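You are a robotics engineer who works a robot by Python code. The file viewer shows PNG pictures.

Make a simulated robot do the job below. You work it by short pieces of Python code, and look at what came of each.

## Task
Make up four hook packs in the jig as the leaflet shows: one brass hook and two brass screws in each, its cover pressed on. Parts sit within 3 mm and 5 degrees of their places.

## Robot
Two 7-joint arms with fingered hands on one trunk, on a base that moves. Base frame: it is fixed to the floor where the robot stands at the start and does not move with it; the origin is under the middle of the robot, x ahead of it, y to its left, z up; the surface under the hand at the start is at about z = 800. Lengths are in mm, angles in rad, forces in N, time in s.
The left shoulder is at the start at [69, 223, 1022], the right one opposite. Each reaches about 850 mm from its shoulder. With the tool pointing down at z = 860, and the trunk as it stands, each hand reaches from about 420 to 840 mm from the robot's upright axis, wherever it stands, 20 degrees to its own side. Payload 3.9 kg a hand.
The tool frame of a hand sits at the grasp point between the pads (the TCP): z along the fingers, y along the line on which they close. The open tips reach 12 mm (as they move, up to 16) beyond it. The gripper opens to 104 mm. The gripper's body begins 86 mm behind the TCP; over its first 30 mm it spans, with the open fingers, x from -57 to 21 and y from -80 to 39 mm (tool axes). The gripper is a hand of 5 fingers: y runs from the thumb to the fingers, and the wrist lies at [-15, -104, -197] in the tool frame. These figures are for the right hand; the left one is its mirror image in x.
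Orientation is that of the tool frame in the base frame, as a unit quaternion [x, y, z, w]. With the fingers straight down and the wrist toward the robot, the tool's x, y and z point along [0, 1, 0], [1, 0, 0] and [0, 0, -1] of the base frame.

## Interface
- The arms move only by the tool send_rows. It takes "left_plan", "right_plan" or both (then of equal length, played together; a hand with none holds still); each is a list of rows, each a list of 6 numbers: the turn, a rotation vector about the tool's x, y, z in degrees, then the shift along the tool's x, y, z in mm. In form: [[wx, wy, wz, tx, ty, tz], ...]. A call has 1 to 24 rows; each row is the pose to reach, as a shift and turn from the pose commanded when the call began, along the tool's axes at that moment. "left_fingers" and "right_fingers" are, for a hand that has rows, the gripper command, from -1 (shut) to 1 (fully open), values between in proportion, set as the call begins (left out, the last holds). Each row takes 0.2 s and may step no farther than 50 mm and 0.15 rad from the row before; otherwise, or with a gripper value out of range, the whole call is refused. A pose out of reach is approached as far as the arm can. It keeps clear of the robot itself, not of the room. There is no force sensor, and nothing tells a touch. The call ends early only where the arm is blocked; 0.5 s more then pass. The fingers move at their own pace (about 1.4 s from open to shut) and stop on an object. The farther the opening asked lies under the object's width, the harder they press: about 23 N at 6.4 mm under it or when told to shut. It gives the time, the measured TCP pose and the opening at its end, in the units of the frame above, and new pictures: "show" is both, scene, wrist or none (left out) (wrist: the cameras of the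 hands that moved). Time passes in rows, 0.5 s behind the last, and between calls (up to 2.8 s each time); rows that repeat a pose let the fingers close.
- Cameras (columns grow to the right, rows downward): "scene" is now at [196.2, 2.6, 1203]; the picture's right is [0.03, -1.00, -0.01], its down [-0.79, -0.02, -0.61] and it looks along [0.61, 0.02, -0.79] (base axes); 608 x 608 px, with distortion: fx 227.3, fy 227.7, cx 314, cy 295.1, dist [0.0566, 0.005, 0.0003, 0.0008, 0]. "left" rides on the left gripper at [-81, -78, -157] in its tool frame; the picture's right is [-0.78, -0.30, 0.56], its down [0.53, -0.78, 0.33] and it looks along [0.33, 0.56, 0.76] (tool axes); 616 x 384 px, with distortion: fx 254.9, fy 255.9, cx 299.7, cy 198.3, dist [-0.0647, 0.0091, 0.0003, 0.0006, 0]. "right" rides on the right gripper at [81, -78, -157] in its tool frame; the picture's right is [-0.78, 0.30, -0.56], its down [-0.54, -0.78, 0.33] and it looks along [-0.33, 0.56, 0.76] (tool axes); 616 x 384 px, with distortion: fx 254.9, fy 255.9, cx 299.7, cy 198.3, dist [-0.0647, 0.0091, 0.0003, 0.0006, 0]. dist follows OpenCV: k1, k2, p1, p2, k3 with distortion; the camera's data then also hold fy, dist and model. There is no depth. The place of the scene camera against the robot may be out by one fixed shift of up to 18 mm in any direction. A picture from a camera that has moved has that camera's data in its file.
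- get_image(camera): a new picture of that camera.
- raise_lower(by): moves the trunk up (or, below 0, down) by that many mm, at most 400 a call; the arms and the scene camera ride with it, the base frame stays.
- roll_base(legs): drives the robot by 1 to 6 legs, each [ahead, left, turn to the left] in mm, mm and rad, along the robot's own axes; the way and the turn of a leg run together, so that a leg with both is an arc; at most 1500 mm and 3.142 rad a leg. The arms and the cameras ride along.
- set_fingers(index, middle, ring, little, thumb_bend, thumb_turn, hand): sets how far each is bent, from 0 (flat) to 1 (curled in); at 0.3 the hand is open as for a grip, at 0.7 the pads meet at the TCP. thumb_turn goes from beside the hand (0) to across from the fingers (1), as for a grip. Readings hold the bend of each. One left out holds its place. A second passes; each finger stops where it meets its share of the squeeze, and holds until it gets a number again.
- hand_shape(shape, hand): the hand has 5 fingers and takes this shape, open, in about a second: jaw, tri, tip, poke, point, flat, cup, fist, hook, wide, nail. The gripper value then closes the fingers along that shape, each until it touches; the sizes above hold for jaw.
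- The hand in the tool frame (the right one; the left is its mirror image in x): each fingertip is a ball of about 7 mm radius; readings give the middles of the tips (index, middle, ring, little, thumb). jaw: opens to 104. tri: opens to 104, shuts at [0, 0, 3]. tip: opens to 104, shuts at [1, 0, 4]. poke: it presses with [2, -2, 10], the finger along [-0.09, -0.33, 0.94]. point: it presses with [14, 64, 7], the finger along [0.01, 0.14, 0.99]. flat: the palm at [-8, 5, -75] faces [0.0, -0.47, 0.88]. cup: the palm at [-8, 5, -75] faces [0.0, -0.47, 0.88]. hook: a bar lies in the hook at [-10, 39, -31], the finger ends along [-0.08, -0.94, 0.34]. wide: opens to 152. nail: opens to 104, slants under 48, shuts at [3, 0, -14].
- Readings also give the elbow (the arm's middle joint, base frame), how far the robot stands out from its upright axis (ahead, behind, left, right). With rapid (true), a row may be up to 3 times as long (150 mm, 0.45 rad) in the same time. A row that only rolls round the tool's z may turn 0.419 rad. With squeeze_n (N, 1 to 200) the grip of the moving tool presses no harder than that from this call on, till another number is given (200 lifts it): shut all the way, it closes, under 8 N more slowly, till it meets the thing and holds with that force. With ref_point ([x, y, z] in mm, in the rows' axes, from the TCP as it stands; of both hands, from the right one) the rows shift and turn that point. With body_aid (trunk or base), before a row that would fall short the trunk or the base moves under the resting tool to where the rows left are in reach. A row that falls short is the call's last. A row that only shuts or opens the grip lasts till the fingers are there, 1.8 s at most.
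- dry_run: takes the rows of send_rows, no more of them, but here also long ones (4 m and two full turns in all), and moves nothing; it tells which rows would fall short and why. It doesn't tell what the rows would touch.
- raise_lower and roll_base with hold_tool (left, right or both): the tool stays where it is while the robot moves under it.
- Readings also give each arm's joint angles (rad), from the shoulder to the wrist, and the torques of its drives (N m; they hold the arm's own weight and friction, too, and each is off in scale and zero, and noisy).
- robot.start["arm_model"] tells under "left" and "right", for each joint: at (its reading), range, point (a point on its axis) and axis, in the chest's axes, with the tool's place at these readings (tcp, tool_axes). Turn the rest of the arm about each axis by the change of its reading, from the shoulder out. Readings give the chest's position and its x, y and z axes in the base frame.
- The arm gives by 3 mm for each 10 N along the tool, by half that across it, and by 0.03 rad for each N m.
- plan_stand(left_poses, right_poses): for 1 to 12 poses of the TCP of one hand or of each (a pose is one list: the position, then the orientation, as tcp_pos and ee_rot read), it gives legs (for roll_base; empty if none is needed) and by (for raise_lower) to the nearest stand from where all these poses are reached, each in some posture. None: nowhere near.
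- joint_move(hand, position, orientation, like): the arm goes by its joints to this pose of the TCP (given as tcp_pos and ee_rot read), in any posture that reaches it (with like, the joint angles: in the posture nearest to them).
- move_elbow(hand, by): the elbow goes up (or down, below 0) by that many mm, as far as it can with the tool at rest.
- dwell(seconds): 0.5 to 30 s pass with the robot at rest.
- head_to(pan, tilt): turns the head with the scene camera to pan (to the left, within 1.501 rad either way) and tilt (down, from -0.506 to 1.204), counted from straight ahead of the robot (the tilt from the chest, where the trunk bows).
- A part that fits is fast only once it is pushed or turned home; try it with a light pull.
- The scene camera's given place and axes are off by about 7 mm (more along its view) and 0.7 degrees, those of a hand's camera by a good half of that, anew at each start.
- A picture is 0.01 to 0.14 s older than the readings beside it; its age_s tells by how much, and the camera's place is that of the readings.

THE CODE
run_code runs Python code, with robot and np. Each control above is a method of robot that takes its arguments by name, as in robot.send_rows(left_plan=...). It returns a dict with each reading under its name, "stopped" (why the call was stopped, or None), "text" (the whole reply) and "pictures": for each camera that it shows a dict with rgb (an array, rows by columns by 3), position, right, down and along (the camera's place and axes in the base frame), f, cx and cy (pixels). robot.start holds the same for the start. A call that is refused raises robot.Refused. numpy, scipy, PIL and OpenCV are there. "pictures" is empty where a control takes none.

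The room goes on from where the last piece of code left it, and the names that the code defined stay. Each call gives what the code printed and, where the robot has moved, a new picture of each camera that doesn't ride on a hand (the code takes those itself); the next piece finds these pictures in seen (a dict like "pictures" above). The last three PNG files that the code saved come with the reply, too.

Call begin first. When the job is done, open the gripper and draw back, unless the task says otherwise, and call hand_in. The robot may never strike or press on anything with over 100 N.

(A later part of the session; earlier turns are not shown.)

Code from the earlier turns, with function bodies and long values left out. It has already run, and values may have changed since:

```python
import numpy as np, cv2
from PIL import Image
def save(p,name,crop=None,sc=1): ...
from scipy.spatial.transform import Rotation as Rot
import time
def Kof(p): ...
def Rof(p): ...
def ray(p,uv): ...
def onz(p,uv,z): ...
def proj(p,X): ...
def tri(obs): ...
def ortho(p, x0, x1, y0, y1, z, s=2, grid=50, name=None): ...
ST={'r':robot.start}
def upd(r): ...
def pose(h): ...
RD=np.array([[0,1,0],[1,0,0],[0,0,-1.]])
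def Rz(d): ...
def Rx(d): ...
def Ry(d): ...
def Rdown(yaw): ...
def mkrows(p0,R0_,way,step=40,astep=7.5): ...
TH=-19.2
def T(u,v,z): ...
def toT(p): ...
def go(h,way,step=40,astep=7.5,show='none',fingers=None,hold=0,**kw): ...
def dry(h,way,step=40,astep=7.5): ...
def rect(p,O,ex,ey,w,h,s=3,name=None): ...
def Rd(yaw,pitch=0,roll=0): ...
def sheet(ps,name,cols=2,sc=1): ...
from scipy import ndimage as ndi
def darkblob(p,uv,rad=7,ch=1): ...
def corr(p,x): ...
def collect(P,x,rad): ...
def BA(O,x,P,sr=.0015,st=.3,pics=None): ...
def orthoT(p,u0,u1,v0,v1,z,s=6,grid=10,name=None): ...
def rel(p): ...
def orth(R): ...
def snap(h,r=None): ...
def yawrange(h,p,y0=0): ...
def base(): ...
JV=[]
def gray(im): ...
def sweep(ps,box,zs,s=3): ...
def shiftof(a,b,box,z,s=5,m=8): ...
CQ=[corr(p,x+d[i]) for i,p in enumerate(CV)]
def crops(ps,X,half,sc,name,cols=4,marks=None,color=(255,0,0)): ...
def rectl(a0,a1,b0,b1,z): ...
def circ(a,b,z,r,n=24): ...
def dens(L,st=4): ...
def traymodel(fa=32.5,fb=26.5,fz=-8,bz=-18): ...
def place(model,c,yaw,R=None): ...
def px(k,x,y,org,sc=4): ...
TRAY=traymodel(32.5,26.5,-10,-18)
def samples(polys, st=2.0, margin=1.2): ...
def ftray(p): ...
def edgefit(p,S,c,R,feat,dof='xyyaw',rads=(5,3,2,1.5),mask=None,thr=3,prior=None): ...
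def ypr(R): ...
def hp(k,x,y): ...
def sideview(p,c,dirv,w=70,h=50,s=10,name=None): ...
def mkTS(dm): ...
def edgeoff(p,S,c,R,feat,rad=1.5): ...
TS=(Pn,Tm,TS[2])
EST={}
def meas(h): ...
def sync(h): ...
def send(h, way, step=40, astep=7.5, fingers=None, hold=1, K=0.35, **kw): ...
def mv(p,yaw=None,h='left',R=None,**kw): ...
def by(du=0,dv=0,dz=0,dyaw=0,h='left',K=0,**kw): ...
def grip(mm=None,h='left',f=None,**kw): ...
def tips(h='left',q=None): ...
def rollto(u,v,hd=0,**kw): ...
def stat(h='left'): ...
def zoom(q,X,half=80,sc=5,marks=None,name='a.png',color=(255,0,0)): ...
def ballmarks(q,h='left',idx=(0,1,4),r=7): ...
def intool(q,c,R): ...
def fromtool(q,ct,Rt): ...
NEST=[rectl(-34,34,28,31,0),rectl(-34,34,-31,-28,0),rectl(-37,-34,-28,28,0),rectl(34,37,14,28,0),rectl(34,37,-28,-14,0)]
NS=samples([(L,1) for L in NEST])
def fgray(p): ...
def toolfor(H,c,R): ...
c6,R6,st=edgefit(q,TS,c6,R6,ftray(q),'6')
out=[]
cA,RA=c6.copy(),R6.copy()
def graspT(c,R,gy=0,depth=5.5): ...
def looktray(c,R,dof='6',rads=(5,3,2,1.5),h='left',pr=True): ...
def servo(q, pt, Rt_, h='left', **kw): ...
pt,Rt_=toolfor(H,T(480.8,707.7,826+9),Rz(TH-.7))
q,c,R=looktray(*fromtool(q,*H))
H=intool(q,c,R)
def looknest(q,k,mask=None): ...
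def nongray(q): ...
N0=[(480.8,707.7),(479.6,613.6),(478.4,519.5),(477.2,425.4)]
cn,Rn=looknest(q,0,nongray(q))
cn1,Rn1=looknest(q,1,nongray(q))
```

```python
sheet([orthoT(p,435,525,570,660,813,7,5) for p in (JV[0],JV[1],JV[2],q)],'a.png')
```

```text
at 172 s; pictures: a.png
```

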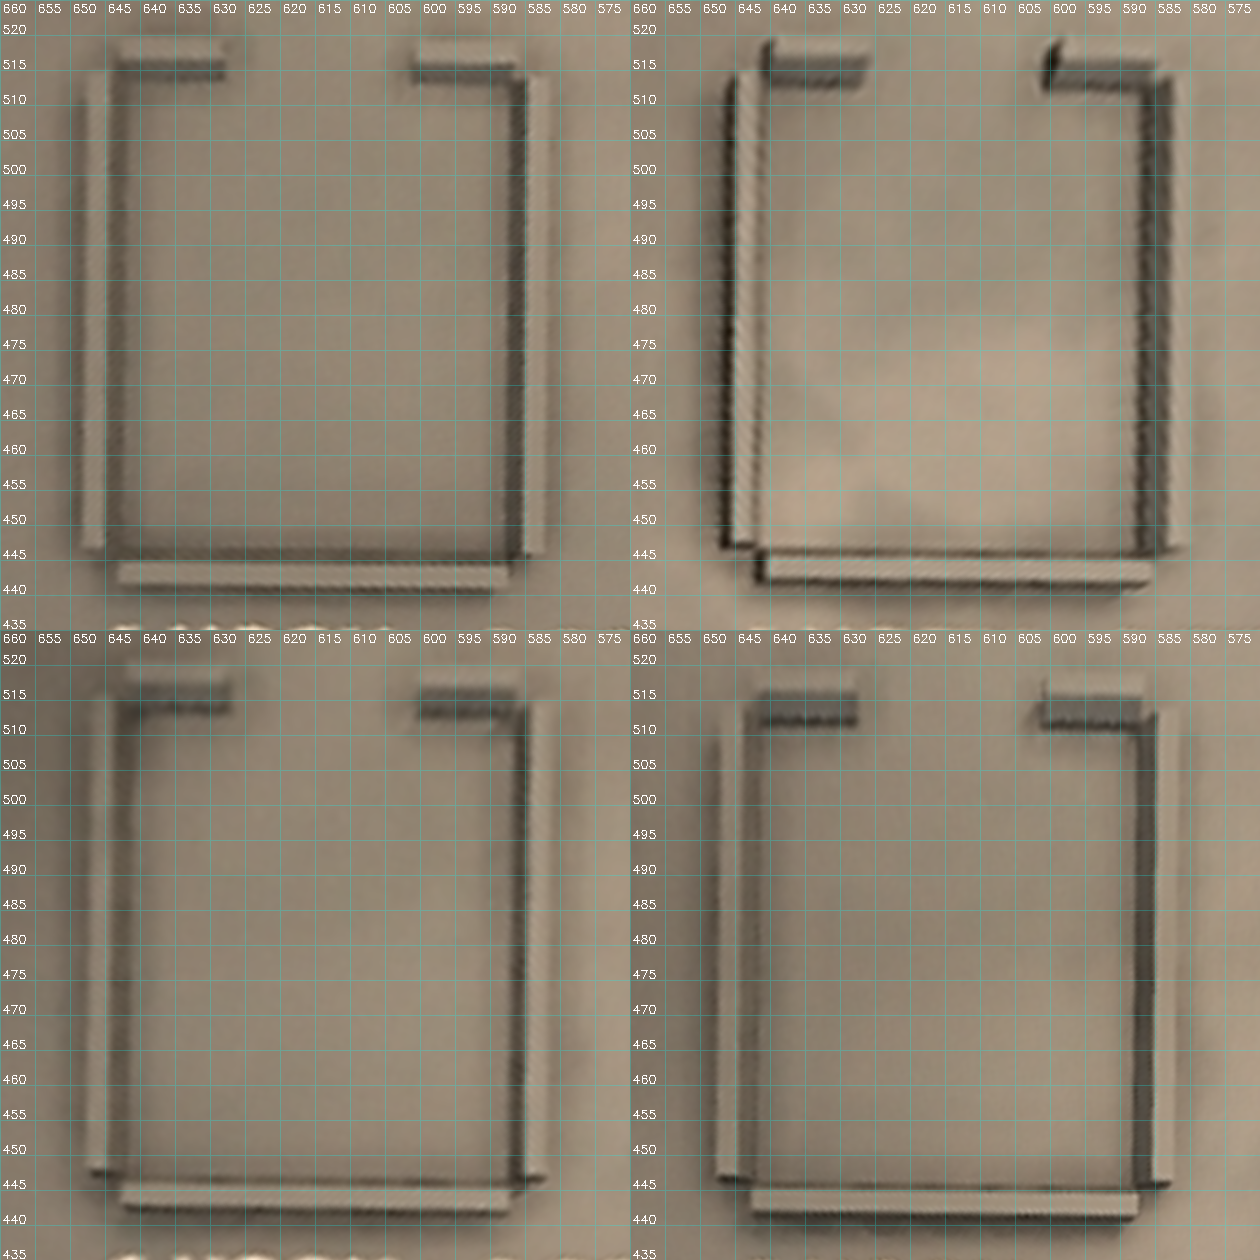

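```python
NEST=[rectl(-33.7,33.7,29.7,32.6,0),rectl(-33.7,33.7,-32.6,-29.7,0),rectl(-38.6,-35.7,-27.7,27.7,0),rectl(35.7,38.6,13.7,27.7,0),rectl(35.7,38.6,-27.7,-13.7,0)]
NS=samples([(L,1) for L in NEST])
N0=[(481.8,708.8),(480.7,614.7),(479.6,520.6),(478.5,426.5)]
for k in range(4):
    for i,p in enumerate(JV[:7]):
        uv=proj(p,T(*N0[k],813))[0]
        if (340<uv[0]<560 and 50<uv[1]<330): looknest(p,k)
cn,Rn=looknest(q,0,nongray(q));cn1,Rn1=looknest(q,1,nongray(q))
pt,Rt_=toolfor(H,cn+[0,0,13+3],Rn);servo(q,pt,Rt_,step=4)
q=snap('left');q,c,R=looktray(*fromtool(q,*H));cn,Rn=looknest(q,0,nongray(q))
by(*(toT(cn-c)[:2]),dz=-3.5,step=2)
q=snap('left');q,c,R=looktray(*fromtool(q,*H));cn,Rn=looknest(q,0,nongray(q));stat()
zoom(q,q['tcp']+T(0,-30,-20),130,4,place(TRAY[:4],c,0,R)+place(NEST,cn,0,Rn))
```

```text
nest 0 [481.28 709.34 813.  ] -0.72 (219, 193, 0.19)
nest 0 [481.96 706.43 813.  ] -0.66 (219, 219, 0.05)
nest 0 [482.44 709.29 813.  ] -0.74 (218, 210, 0.15)
nest 1 [480.05 614.8  813.  ] -0.69 (220, 171, 0.25)
nest 1 [480.88 612.52 813.  ] -0.67 (201, 199, 0.07)
nest 1 [481.21 614.43 813.  ] -0.82 (219, 219, 0.07)
nest 1 [481.07 614.91 813.  ] -0.76 (220, 210, 0.17)
nest 2 [479.81 518.46 813.  ] -0.6 (209, 208, 0.08)
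nest 2 [479.88 520.24 813.  ] -0.79 (211, 210, 0.09)
nest 2 [479.99 520.03 813.  ] -0.77 (212, 209, 0.14)
nest 3 [478.56 426.2  813.  ] -0.78 (186, 182, 0.1)
nest 3 [478.73 425.6  813.  ] -0.76 (204, 194, 0.11)
nest 0 [481.65 708.43 813.  ] -0.63 (97, 95, 0.06)
nest 1 [480.4  614.62 813.  ] -0.69 (216, 216, 0.1)
tray [481.41 706.96 829.83] [-0.74  0.02 -0.48] (144, 140, 0.1) in tool [ 0.17 -1.32  1.74]
nest 0 [482.11 707.2  813.  ] -0.58 (92, 90, 0.06)
tray [481.63 708.01 827.55] [-0.97  0.02 -0.66] (143, 139, 0.1) in tool [ 0.1  -1.35  1.64]
nest 0 [482.45 708.92 813.  ] -0.76 (52, 51, 0.05)
cmd [483.58 707.24 828.58] err [-1.07  1.35  1.72] [-0.25 -0.18 -0.  ] w 56.2 tips [[-9.2, 34.0, 4.2], [8.7, 33.5, 4.2], [0.2, -36.8, 1.9]]
at 174 s; pictures: scene, a.png
```

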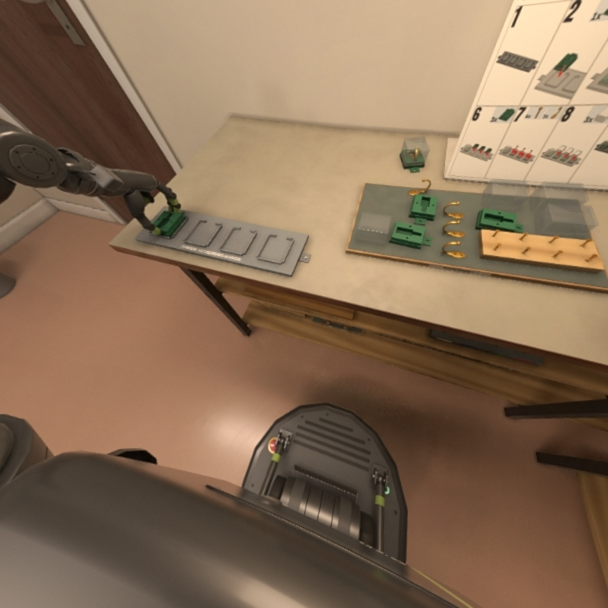

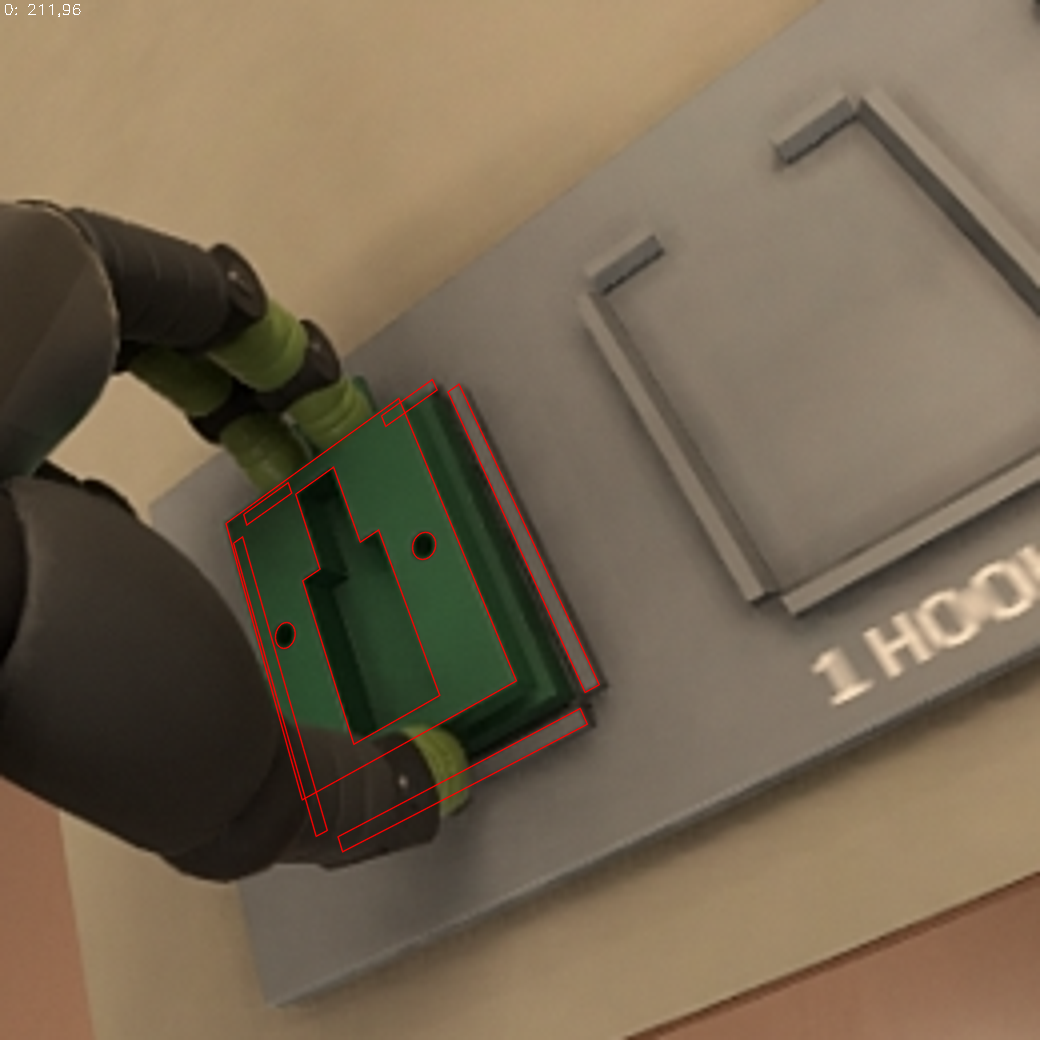

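```python
by(dz=-1);grip(76);by(dz=40,step=15)
def checktray(k,views=((0,75,885,-25),(10,60,885,-70))):
    out=[];qs=[]
    for du,dv,z,y in views:
        mv((N0[k][0]+du,N0[k][1]+dv,z),y)
        q,c,R=looktray(T(*N0[k],826),Rz(TH-.7))
        cn,Rn,st=edgefit(q,NS,T(*N0[k],813),Rz(TH-.7),fgray(q),dof='xyzyaw',rads=(3,2,1.5),thr=4,mask=nongray(q))
        print('  nest',toT(cn),st,'tray-nest',toT(c-cn),(ypr(R)-ypr(Rn)))
        qs.append(q)
    return qs
qs=checktray(0,((0,50,885,-25),(10,30,885,-70)))
crops(qs,T(*N0[0],826),70,5,'a.png',2)
```

```text
tray [478.42 706.45 830.52] [-0.75  2.74 -0.41] (192, 151, 0.12) in tool [-46.81  19.61  54.13]
  nest [481.58 707.21 812.85] (106, 106, 0.04) tray-nest [-3.16 -0.75 17.67] [ 0.05  2.74 -0.41]
tray [480.36 706.87 826.33] [-0.9  -0.16  0.06] (189, 186, 0.12) in tool [-20.42  26.27  59.81]
  nest [480.67 707.13 814.51] (77, 76, 0.1) tray-nest [-0.32 -0.25 11.82] [-0.16 -0.16  0.06]
at 180 s; pictures: scene, a.png
```

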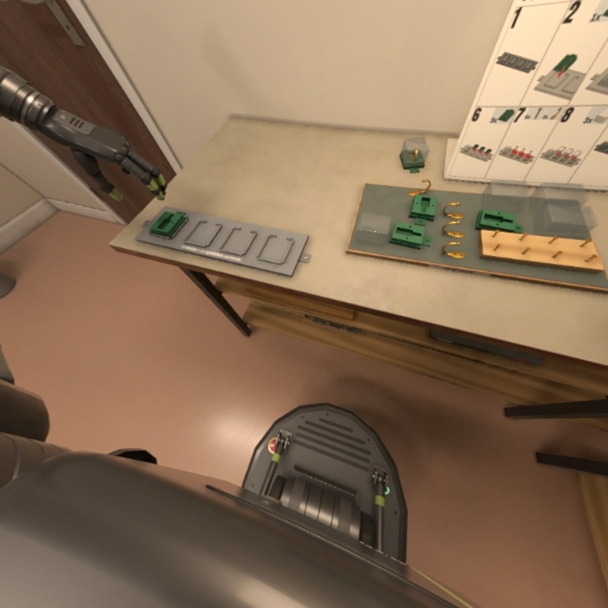

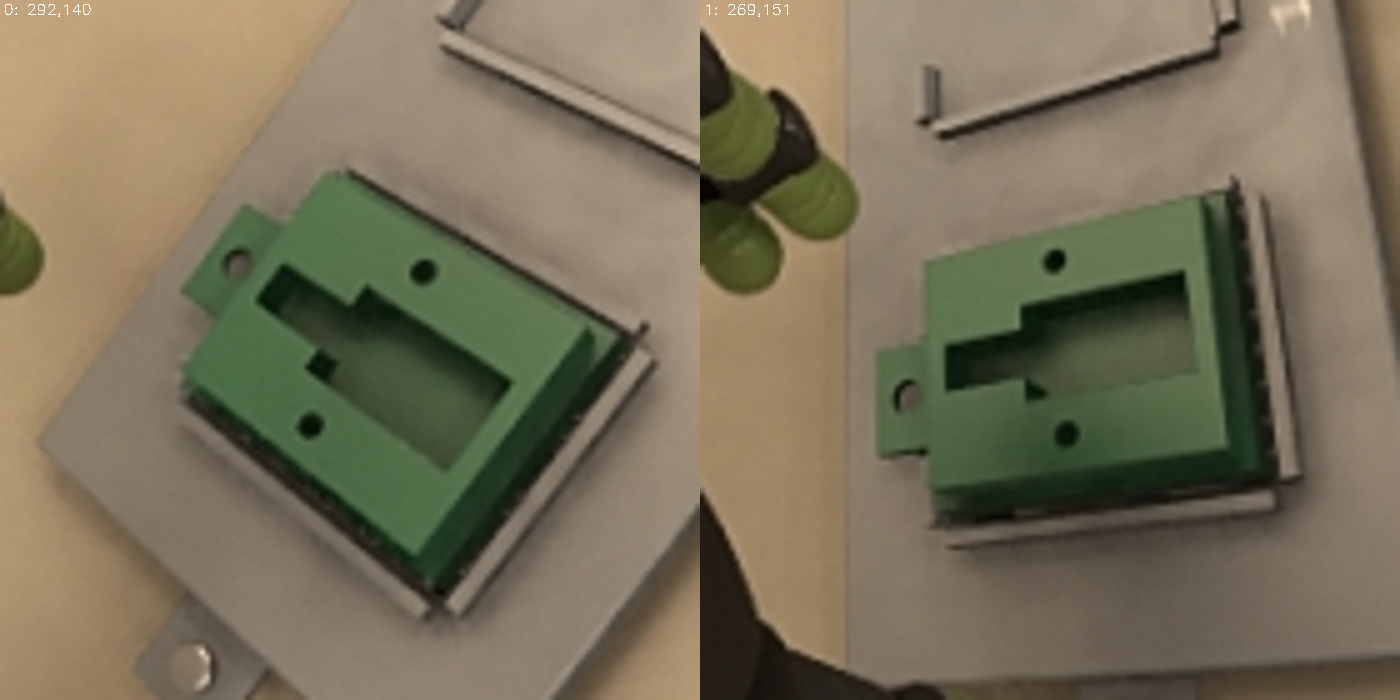

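```python
from scipy.optimize import minimize
def brass(p):
    im=p['rgb'].astype(np.float32)+1
    Rr,G,B=im[...,0],im[...,1],im[...,2]
    a=np.clip((0.62-B/Rr)/0.2,0,1)*np.clip((Rr/G-1.02)/0.15,0,1)
    return np.maximum(a,np.clip((Rr-205)/25,0,1))
def hookmodel(h):
    ac,zc,Rr,w,t,rb,ab,zb,pt,w1,w2,w3,w4,w5,a0=h
    pcs=[]
    A=[a0,-22,-18,-12,-5,2,ac];Wd=[w1*.35,w1,w2,w3,w4,w5,w/2]
    for i in range(len(A)-1):
        pcs.append(np.array([[A[j],s*Wd[j],z] for j in (i,i+1) for s in (-1,1) for z in (.3,pt)]))
    th=np.radians(np.linspace(-90,90,11))
    ring=[np.array([[ac+(Rr+dr)*np.cos(a),s*w/2*f,zc+(Rr+dr)*np.sin(a)] for s in (-1,1) for dr,f in ((-t/2,.7),(0,1),(t/2,.7))]) for a in th]
    for i in range(10): pcs.append(np.r_[ring[i],ring[i+1]])
    pcs.append(np.r_[ring[-1],ring[-1]+[ab-ac,0,zb-zc-Rr]])
    k=np.arange(60)+.5;ph=np.arccos(1-2*k/60);tt=np.pi*(1+5**.5)*k
    pcs.append(np.c_[np.cos(tt)*np.sin(ph),np.sin(tt)*np.sin(ph),np.cos(ph)]*rb+[ab,0,zb])
    holes=[circ(-4.8,0,pt,1.7,10),circ(-16.6,0,pt,1.7,10)]
    return pcs[:6],pcs[6:],holes
def rend(p,model,c,R,box,ss=4):
    u0,v0,u1,v1=box
    im=np.zeros(((v1-v0)*ss,(u1-u0)*ss),np.uint8)
    groups=[(model[0],255),(model[2],0),(model[1],255)]
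    allp=np.concatenate([m for g,_ in groups for m in g]) 
    uv=((proj(p,allp@R.T+c)-[u0,v0]+.5)*ss-.5);i=0
    for g,col in groups:
        for m in g:
            w=np.round(uv[i:i+len(m)]*16).astype(np.int32);i+=len(m)
            cv2.fillConvexPoly(im,cv2.convexHull(w),col,cv2.LINE_AA,4)
    return cv2.resize(im.astype(np.float32)/255,(u1-u0,v1-v0),interpolation=cv2.INTER_AREA)
def boxof(p,model,c,R,m=10):
    uv=proj(p,np.concatenate(model[0]+model[1])@R.T+c);Hh,Ww=p['rgb'].shape[:2]
    return (max(0,int(uv[:,0].min())-m),max(0,int(uv[:,1].min())-m),min(Ww,int(uv[:,0].max())+m),min(Hh,int(uv[:,1].max())+m))
def hookfeat(p):
    b=brass(p);im=p['rgb'].astype(np.float32)
    return b*np.clip((im[...,0]-55)/35,0,1)
hp0=np.array([7.2,18,16,6,3,3.3,2.7,34.3,3.8,5,7.3,8,7,4.2,-24.6])
cH=T(607.7,59.4,810.2);RH=Rz(TH+91)
vs=[1,2,4,5,6,7,8,10];BX={i:boxof(CQ[i],hookmodel(hp0),cH,RH,5) for i in vs};FB={i:hookfeat(CQ[i])[BX[i][1]:BX[i][3],BX[i][0]:BX[i][2]] for i in vs}
def gb(a,s=.7): return cv2.GaussianBlur(a,(0,0),s)
def numLS(res,x0,h,it=12,lam=1e-3):
    x=np.array(x0,float);r0=res(x)
    for _ in range(it):
        J=np.array([(res(x+np.eye(len(x))[k]*h[k])-res(x-np.eye(len(x))[k]*h[k]))/(2*h[k]) for k in range(len(x))]).T
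        A=J.T@J;g=J.T@r0
        for l in (lam,.1,1,10):
            dx=-np.linalg.solve(A+l*np.diag(np.diag(A))+1e-9*np.eye(len(x)),g);r1=res(x+dx)
            if r1@r1<r0@r0: break
        else: break
        x=x+dx;r0=r1
        if np.abs(dx/h).max()<.08: break
    return x,r0,A
def res(z):
    m=hookmodel(z[:15]);c=cH+T(z[15],0,0);R=Rz(z[16])@RH
    return np.r_[np.concatenate([gb(rend(CQ[i],m,c,R,BX[i])-FB[i]).ravel() for i in vs]),(z[:15]-hp0)*.3]
t0=time.time();z,r0,A=numLS(res,np.r_[hp0,0,0],np.r_[np.full(16,.25),.5]);print(z,r0@r0,time.time()-t0)
HP=z[:15];HM=hookmodel(HP)
def outline(p,model,c,R,name=None,half=40,sc=6,center=None):
    cc=proj(p,c+R@[0,0,15] if center is None else center)[0];u0,v0=int(cc[0])-half,int(cc[1])-half
    m=rend(p,model,c,R,(u0,v0,u0+2*half,v0+2*half))
    m=cv2.resize(m,None,fx=sc,fy=sc,interpolation=cv2.INTER_CUBIC)>.5
    im=np.array(Image.fromarray(p['rgb']).crop((u0,v0,u0+2*half,v0+2*half)).resize((2*half*sc,2*half*sc),Image.BICUBIC))
    im[m&~ndi.binary_erosion(m)]=(255,0,255)
    if name: Image.fromarray(im).save(name)
    return im
sheet([outline(CQ[i],HM,cH+T(z[15],0,0),Rz(z[16])@RH,half=32,sc=5) for i in vs],'a.png',4)
```

```text
[  7.71  18.29  14.46   6.2    0.37   3.64   2.49  32.84   3.6    5.48   7.6    8.34   7.39   4.74 -24.27   0.2    0.48] 107.93067692187466 0.8663077354431152
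at 180 s; pictures: a.png
```

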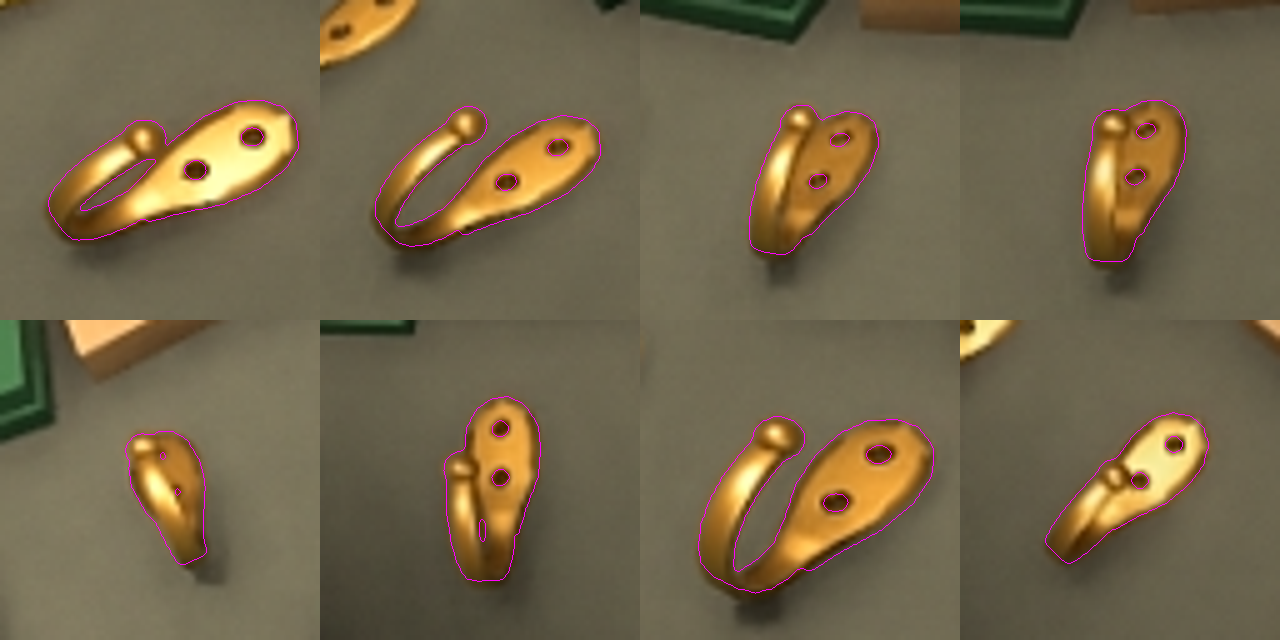

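```python
def fingermask(q,h='left'):
    im=q['rgb'].astype(np.float32)+1;Rr,G,B=im[...,0],im[...,1],im[...,2]
    lime=(G/Rr>.88)&(G/Rr<1.28)&(B/G<.5)
    # dark hand: low value, greyish
    dark=(Rr<85)&(G/Rr>.72)&(G/Rr<1.05)&(B/G>.6)
    m=ndi.binary_opening(lime|dark,iterations=2)
    return ndi.binary_dilation(m,iterations=1)
def hookfit(q,c,R,dof='xyyaw',mask=None,prior=None):
    F=hookfeat(q)
    def ap(z):
        if dof=='xyyaw': return c+[z[0],z[1],0],Rz(z[2])@R
        piv=c+R@[5,0,25];dR=Rot.from_rotvec(z[3:],degrees=True).as_matrix()
        return piv+z[:3]+dR@(c-piv),dR@R
    n=3 if dof=='xyyaw' else 6
    box=boxof(q,HM,c,R,14);Fb=F[box[1]:box[3],box[0]:box[2]]
    W=np.ones_like(Fb) if mask is None else 1.-mask[box[1]:box[3],box[0]:box[2]]
    z=np.zeros(n)
    hh=np.array([.3,.3,.8]) if n==3 else np.array([.3,.3,.3,1,1,1])
    for sg in (3,1.5,.7):
        def res(z):
            e=gb((rend(q,HM,*ap(z),box)-Fb)*W,sg).ravel()
            return e if prior is None else np.r_[e,z*np.array(prior)]
        z,r0,A=numLS(res,z,hh)
    return (*ap(z),round(float(r0@r0),1))
def lookhook(c,R,dof='xyyaw',h='left',usemask=True,prior=None,q=None):
    q=q or snap(h);c,R,e=hookfit(q,c,R,dof,fingermask(q) if usemask else None,prior)
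    print('hook',toT(c),ypr(R),e,'pinch pt in tool',(c+R@PINCH-q['tcp'])@q['Rt']);return q,c,R
PINCH=np.array([9.,0,32.7]);TIPC=np.array([0,-.3,3.])
HK={1:(T(728,141,810.2),-103),2:(T(665,60,810.2),90),3:(cH,91.5),4:(T(550.5,58,810.2),91)}
for k in HK:
    for i in (1,2,5):
        c,R,e=hookfit(CQ[i],HK[k][0],Rz(TH+HK[k][1]));print(k,toT(c),ypr(R)[0].round(1),e)
    HK[k]=(c,ypr(R)[0])
def graspH(c,R,gy=-90):
    Rt=R@Rz(gy)@RD
    return c+R@PINCH-Rt@TIPC,Rt
mv((500,600,930),-20);upd(robot.hand_shape(shape='tip',hand='left'))
c,R=HK[4][0],Rz(TH+HK[4][1]);pt,Rt_=graspH(c,R)
send('left',[(pt+[0,0,80],Rt_)],fingers=22/52-1);send('left',[(pt+[0,0,25],Rt_)],step=20)
q,c,R=lookhook(c,R);pt,Rt_=graspH(c,R);servo(q,pt,Rt_,step=8)
q,c,R=lookhook(c,R);stat()
sheet([outline(q,HM,c,R,half=50),np.array(Image.fromarray(q['rgb']*(1-fingermask(q)[...,None]*.5).astype(np.float32).__array__().astype(np.float32).clip(0,1).round().astype(np.uint8)).crop((200,150,400,350)).resize((600,600)))],'a.png')
```

```text
1 [733.53 139.7  810.2 ] -69.4 18.7
1 [733.54 139.62 810.2 ] -70.1 13.9
1 [733.59 139.45 810.2 ] -69.2 27.7
2 [665.61  60.88 810.2 ] 92.0 11.5
2 [665.78  60.89 810.2 ] 92.2 86.1
2 [665.77  60.38 810.2 ] 92.1 8.5
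3 [607.8  59.5 810.2] 91.5 17.9
3 [607.98  59.47 810.2 ] 91.6 126.5
3 [607.88  59.03 810.2 ] 91.9 10.1
4 [549.98  58.26 810.2 ] 91.5 29.9
4 [550.1   58.23 810.2 ] 91.6 54.3
4 [549.94  58.18 810.2 ] 91.7 6.8
hook [549.04  56.93 810.2 ] [92.63 -0.    0.  ] 39.3 pinch pt in tool [-0.86 -1.68 27.33]
hook [549.79  57.03 810.2 ] [92.78 -0.    0.  ] 80.4 pinch pt in tool [-0.1   0.39  2.77]
cmd [548.96  66.66 846.78] err [ 1.26 -0.11 -0.88] [ 0.26 -0.08  0.16] w 23.1 tips [[-1.5, 18.4, 3.8], [8.8, -4.8, -46.8], [0.0, -19.2, 2.9]]
at 191 s; pictures: scene, a.png
```

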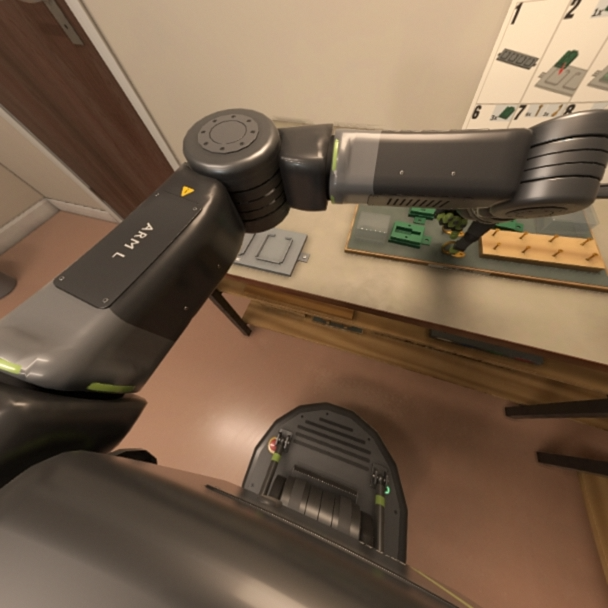

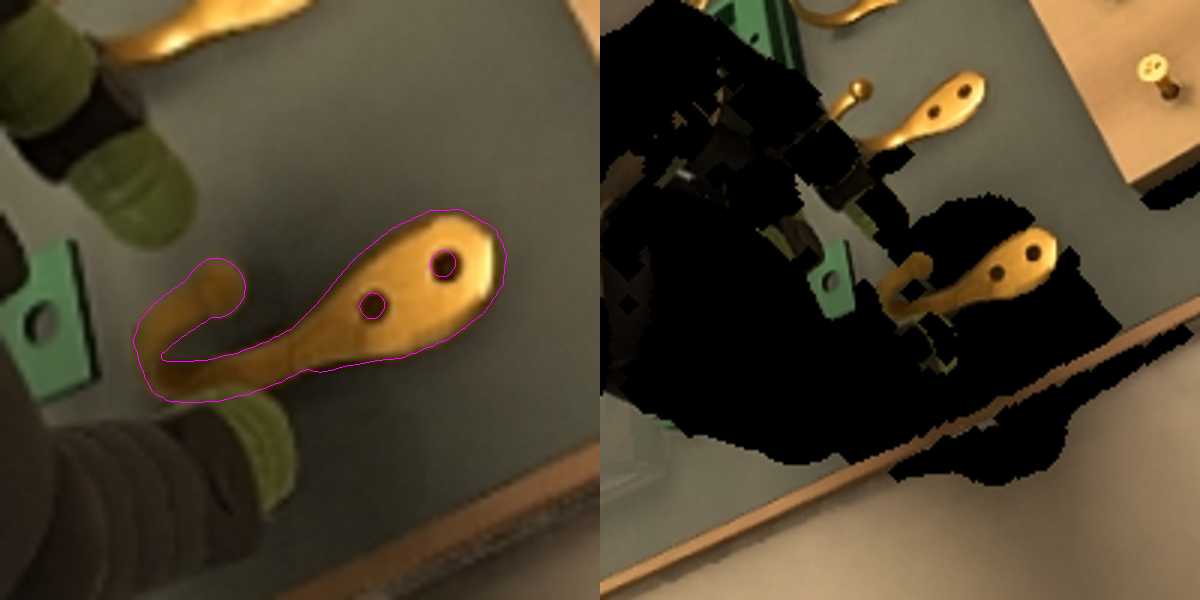

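```python
def hookfeat(p):
    im=p['rgb'].astype(np.float32)+1;Rr,G,B=im[...,0],im[...,1],im[...,2]
    a=np.clip((0.60-B/Rr)/0.2,0,1)*np.clip((Rr/G-1.08)/0.15,0,1)
    a=np.maximum(a,np.clip((Rr-205)/25,0,1)*np.clip((G/B-1.05)/.1,0,1))
    med=cv2.medianBlur(np.ascontiguousarray(p['rgb'][...,0]),11).astype(np.float32)+1
    return a*np.clip((Rr/med-.45)/.25,0,1)*np.clip((Rr-15)/15,0,1)
def capsmask(q,segs):
    m=np.zeros(q['rgb'].shape[:2],np.uint8)
    for a,b,r in segs:
        for t in np.linspace(0,1,12):
            X=q['tcp']+q['Rt']@(np.array(a)*(1-t)+np.array(b)*t);dz=(X-q['position'])@q['along']
            cv2.circle(m,tuple(np.round(proj(q,X)[0]).astype(int)),int(r*q['f']/dz+.5),1,-1)
    return m>0
def fingermask(q,h='left'):
    t=np.array(ST['r'][h+'_fingertips'][4]);k=t+[0,-9,-20]
    return capsmask(q,[(t,k,8.6),(k,k+[0,-10,-35],11)])
q,c,R=lookhook(c,R,q=q)
grip(f=-1,squeeze_n=6);by(hold=2);stat()
q,c,R=lookhook(c,R,'6');H=intool(q,c,R);i1=outline(q,HM,c,R,half=50)
by(dz=12,step=4)
q=snap('left');q,c,R=lookhook(*fromtool(q,*H),'6',q=q);H=intool(q,c,R);stat()
upd(robot.dwell(seconds=2));q=snap('left');q,c,R=lookhook(*fromtool(q,*H),'6',q=q);H=intool(q,c,R);stat()
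def dbg(q,c,R,half=50):
    q2=dict(q);f=hookfeat(q);q2['rgb']=(np.stack([f,f,fingermask(q)*.6],-1)*255).astype(np.uint8);return outline(q2,HM,c,R,half=half)
sheet([i1,outline(q,HM,c,R,half=50),dbg(q,c,R)],'a.png')
```

```text
hook [549.56  57.03 810.2 ] [91.72 -0.    0.  ] 46.8 pinch pt in tool [-0.09  0.33  2.77]
cmd [548.96  66.66 846.78] err [-0.05  0.6  -0.78] [ 0.26 -0.08  0.16] w 0.0 tips [[-1.2, 6.7, 4.3], [7.7, -3.2, -58.6], [0.2, -6.7, 2.1]]
hook [547.43  56.12 819.86] [91.08 -4.95 -1.67] 49.1 pinch pt in tool [-4.45 -4.   -7.48]
hook [549.93  69.1  836.46] [ 84.91 -27.63  -0.33] 12.3 pinch pt in tool [ -5.68  -0.61 -10.44]
cmd [548.96  66.66 858.78] err [ 1.25  0.84 -0.68] [ 0.26 -0.08  0.16] w 0.0 tips [[-2.6, 4.2, 4.1], [8.0, -1.8, -58.0], [0.6, -5.2, 2.1]]
hook [549.2   68.74 837.18] [ 84.75 -27.9   -0.1 ] 12.1 pinch pt in tool [ -6.01  -1.19 -11.15]
cmd [548.96  66.66 858.78] err [ 1.25  0.84 -0.68] [ 0.26 -0.08  0.16] w 0.0 tips [[-2.6, 4.2, 4.1], [8.0, -1.8, -58.0], [0.6, -5.2, 2.1]]
at 196 s; pictures: scene, a.png
```

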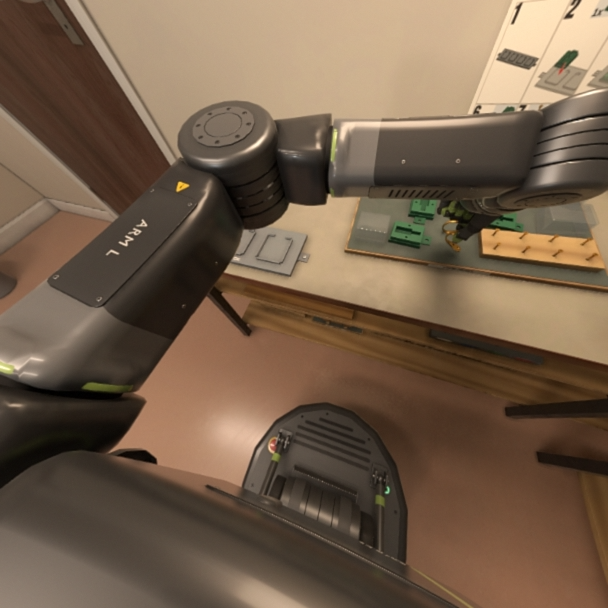

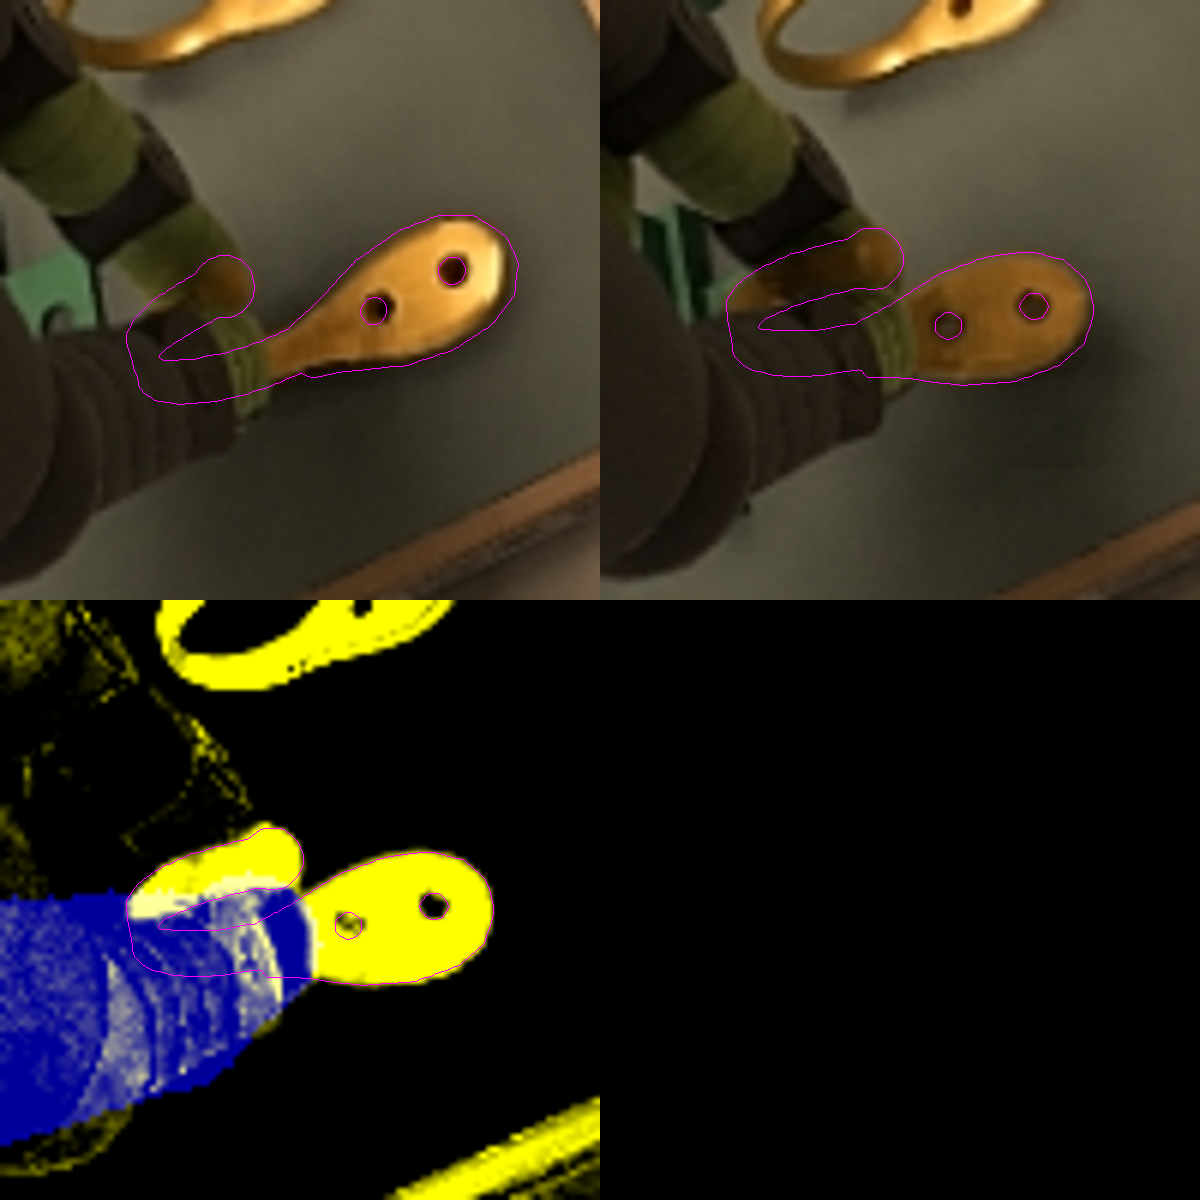

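```python
out=[]
for k in range(8):
    by(dz=-2.5)
    q=snap('left');q,c,R=lookhook(*fromtool(q,*H),'6',q=q);H=intool(q,c,R)
    print('   tcp z',q['tcp'][2].round(1),'plate tip z',(c+R@[-23,0,0])[2].round(1),ST['r']['left_gripper_width'])
    out.append(outline(q,HM,c,R,half=45,sc=4,center=q['tcp']+q['Rt']@[0,0,12]))
    if abs(ypr(R)[1])<4: break
sheet(out,'a.png',4)
```

```text
hook [547.47  69.01 835.  ] [ 84.56 -27.45   0.37] 10.8 pinch pt in tool [ -6.39  -1.49 -11.9 ]
   tcp z 856.3 plate tip z 824.4 0.0
hook [547.22  67.34 833.97] [ 85.47 -28.49  -0.3 ] 11.1 pinch pt in tool [ -7.86  -3.33 -15.08]
   tcp z 852.0 plate tip z 823.0 0.0
hook [547.72  68.05 832.4 ] [ 85.97 -28.86  -1.64] 9.1 pinch pt in tool [ -7.93  -3.49 -15.1 ]
   tcp z 850.3 plate tip z 821.3 0.0
hook [546.45  67.69 829.77] [ 86.54 -28.44  -0.97] 9.9 pinch pt in tool [ -8.23  -3.85 -15.86]
   tcp z 847.0 plate tip z 818.8 0.0
hook [548.35  66.38 828.79] [ 87.15 -28.65  -1.87] 9.4 pinch pt in tool [ -8.08  -3.85 -16.13]
   tcp z 845.7 plate tip z 817.8 0.0
hook [546.05  68.63 825.36] [ 91.09 -24.71  -1.52] 8.4 pinch pt in tool [ -4.99  -2.97 -16.2 ]
   tcp z 842.6 plate tip z 815.7 0.0
hook [545.84  63.24 823.23] [ 87.66 -17.42  -1.77] 15.9 pinch pt in tool [ -5.65  -3.65 -17.45]
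   tcp z 839.7 plate tip z 816.3 0.0
hook [545.15  59.52 822.73] [ 87.74 -12.53  -1.53] 17.4 pinch pt in tool [ -5.51  -4.02 -18.05]
   tcp z 838.6 plate tip z 817.7 0.0
at 202 s; pictures: scene, a.png
```

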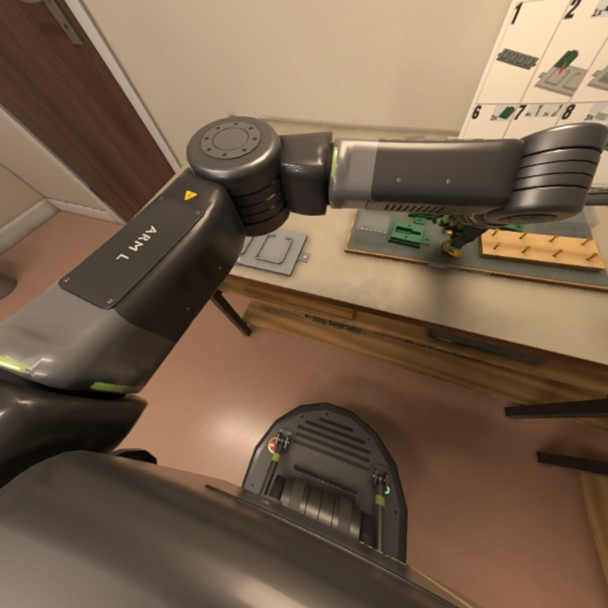

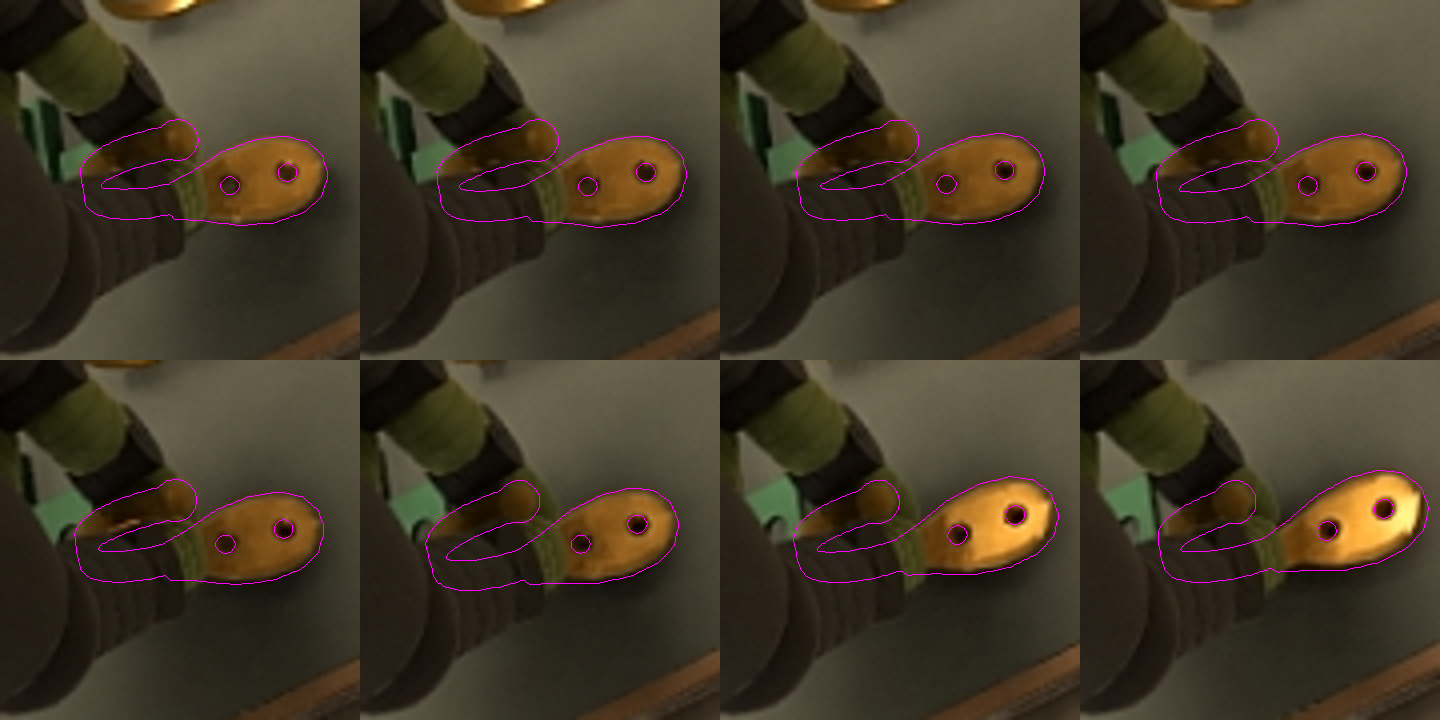

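```python
by(dz=-2);by(dz=-2)
grip(22);by(dz=20,step=8)
q,c,R=lookhook(T(550,58,810.2),Rz(TH+90))
TIPC=np.array([-.4,-.3,5.])
pt,Rt_=graspH(c,R);servo(q,pt,Rt_,step=8,fingers=16/52-1)
q,c,R=lookhook(c,R);stat();out=[outline(q,HM,c,R,half=45,sc=4)]
cg,Rg=c.copy(),R.copy();Hg=intool(q,c,R)
def tipd(h='left'):
    t=np.array(ST['r'][h+'_fingertips']);return (t[0]-t[4]),(t[0]+t[4])/2
grip(f=-1,squeeze_n=2);print(ST['r']['t'],ST['r']['left_gripper_width'],*tipd())
for k in range(3):
    q=snap('left');out.append(outline(q,HM,*fromtool(q,*Hg),half=45,sc=4));by(hold=1);print(ST['r']['t'],ST['r']['left_gripper_width'],*tipd())
for k in range(4):
    by(dz=1.5);q=snap('left');out.append(outline(q,HM,*fromtool(q,*Hg),half=45,sc=4));print(ST['r']['t'],ST['r']['left_gripper_width'],*tipd())
sheet(out,'a.png',4)
```

```text
hook [549.47  59.13 810.2 ] [86.59 -0.    0.  ] 49.3 pinch pt in tool [-0.8  -0.08 12.07]
hook [548.1   58.96 810.2 ] [86.79 -0.    0.  ] 64.3 pinch pt in tool [-0.35 -0.07  4.45]
cmd [549.23  66.28 847.71] err [-0.33  0.13 -0.81] [-0.26 -0.1   0.22] w 18.0 tips [[-0.5, 12.9, 2.9], [8.8, -4.2, -47.6], [-0.7, -15.0, 1.8]]
207.3 0.0 [-2.1 15.3  0.7] [-0.95 -0.75  3.55]
207.8 0.0 [-2.1 15.3  0.7] [-0.95 -0.75  3.55]
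208.3 0.0 [-2.1 15.3  0.7] [-0.95 -0.75  3.55]
208.8 0.0 [-2.1 15.3  0.7] [-0.95 -0.75  3.55]
209.6 0.0 [-2.1 15.3  0.7] [-0.95 -0.75  3.55]
210.5 0.0 [-1.5 10.7  1. ] [-1.75 -0.45  2.6 ]
211.2 0.0 [-2.4  9.4  1.7] [-0.8  -1.    2.75]
212.0 0.0 [-2.7  7.3  1.2] [-1.15 -0.55  3.2 ]
at 212 s; pictures: scene, a.png
```

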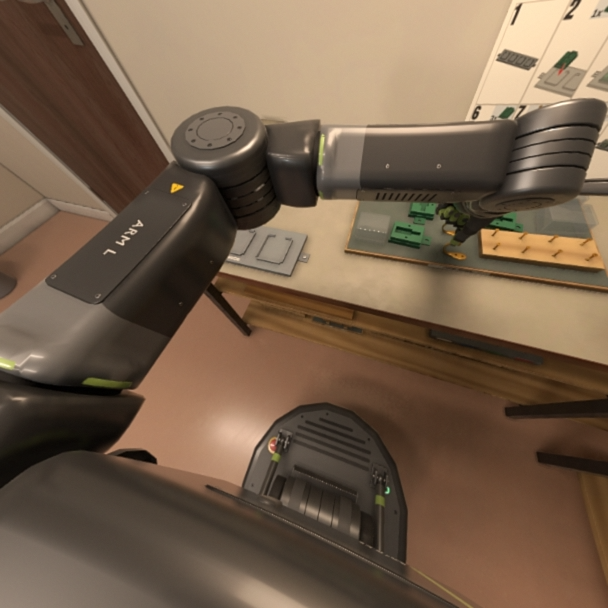

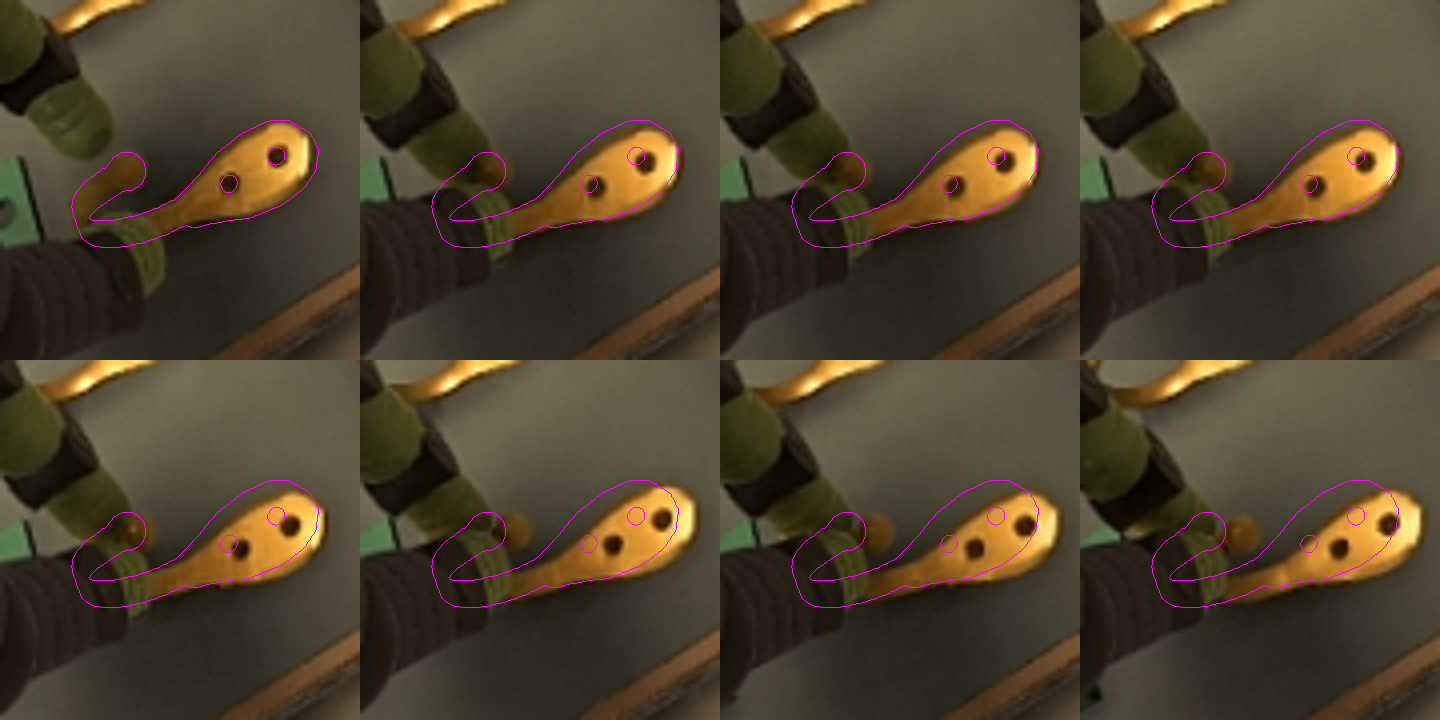

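```python
grip(16);by(dz=10,step=8)
q,c,R=lookhook(T(549,59,810.2),Rz(TH+87))
TIPC=np.array([-.6,-.5,3.0]);PINCH=np.array([7.5,0,32.7])
pt,Rt_=graspH(c,R);servo(q,pt,Rt_,step=8,hold=2)
q,c,R=lookhook(c,R);stat();out=[outline(q,HM,c,R,half=45,sc=4)]
cg,Rg=c.copy(),R.copy();Hg=intool(q,c,R)
grip(3,squeeze_n=200);print(ST['r']['t'],ST['r']['left_gripper_width'],*tipd())
q=snap('left');out.append(outline(q,HM,*fromtool(q,*Hg),half=45,sc=4))
for k in range(3):
    by(dz=2);q=snap('left');out.append(outline(q,HM,*fromtool(q,*Hg),half=45,sc=4));print(ST['r']['t'],ST['r']['left_gripper_width'],*tipd())
for k in range(3):
    upd(robot.dwell(seconds=3));q=snap('left');out.append(outline(q,HM,*fromtool(q,*Hg),half=45,sc=4));print(ST['r']['t'],ST['r']['left_gripper_width'],*tipd())
sheet(out,'a.png',4)
```

```text
hook [547.59  53.91 810.2 ] [84.34 -0.    0.  ] 79.6 pinch pt in tool [-3.01 -1.63 20.48]
hook [546.23  53.67 810.2 ] [84.23 -0.    0.  ] 101.4 pinch pt in tool [-0.87 -1.34  1.5 ]
cmd [547.92  62.28 846.24] err [ 0.43 -0.09 -0.14] [0.02 0.03 0.46] w 15.4 tips [[0.4, 15.3, 4.1], [8.4, -4.4, -46.8], [0.4, -15.6, 2.4]]
216.8 4.5 [-0.5 13.4  0.6] [-1.15 -0.8   2.8 ]
217.7 2.5 [-0.8 17.4  0.8] [-0.4 -0.9  3.8]
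218.7 4.0 [-1.5  7.1  1.9] [-0.65 -1.25  1.25]
219.6 0.1 [-2.   9.3  1. ] [-1.3  -2.25  2.  ]
222.6 2.0 [-2.1 18.6  1.2] [-0.75 -1.1   3.6 ]
225.6 2.0 [-2.1 18.6  1.2] [-0.75 -1.1   3.6 ]
228.6 2.0 [-2.1 18.6  1.2] [-0.75 -1.1   3.6 ]
at 229 s; pictures: scene, a.png
```

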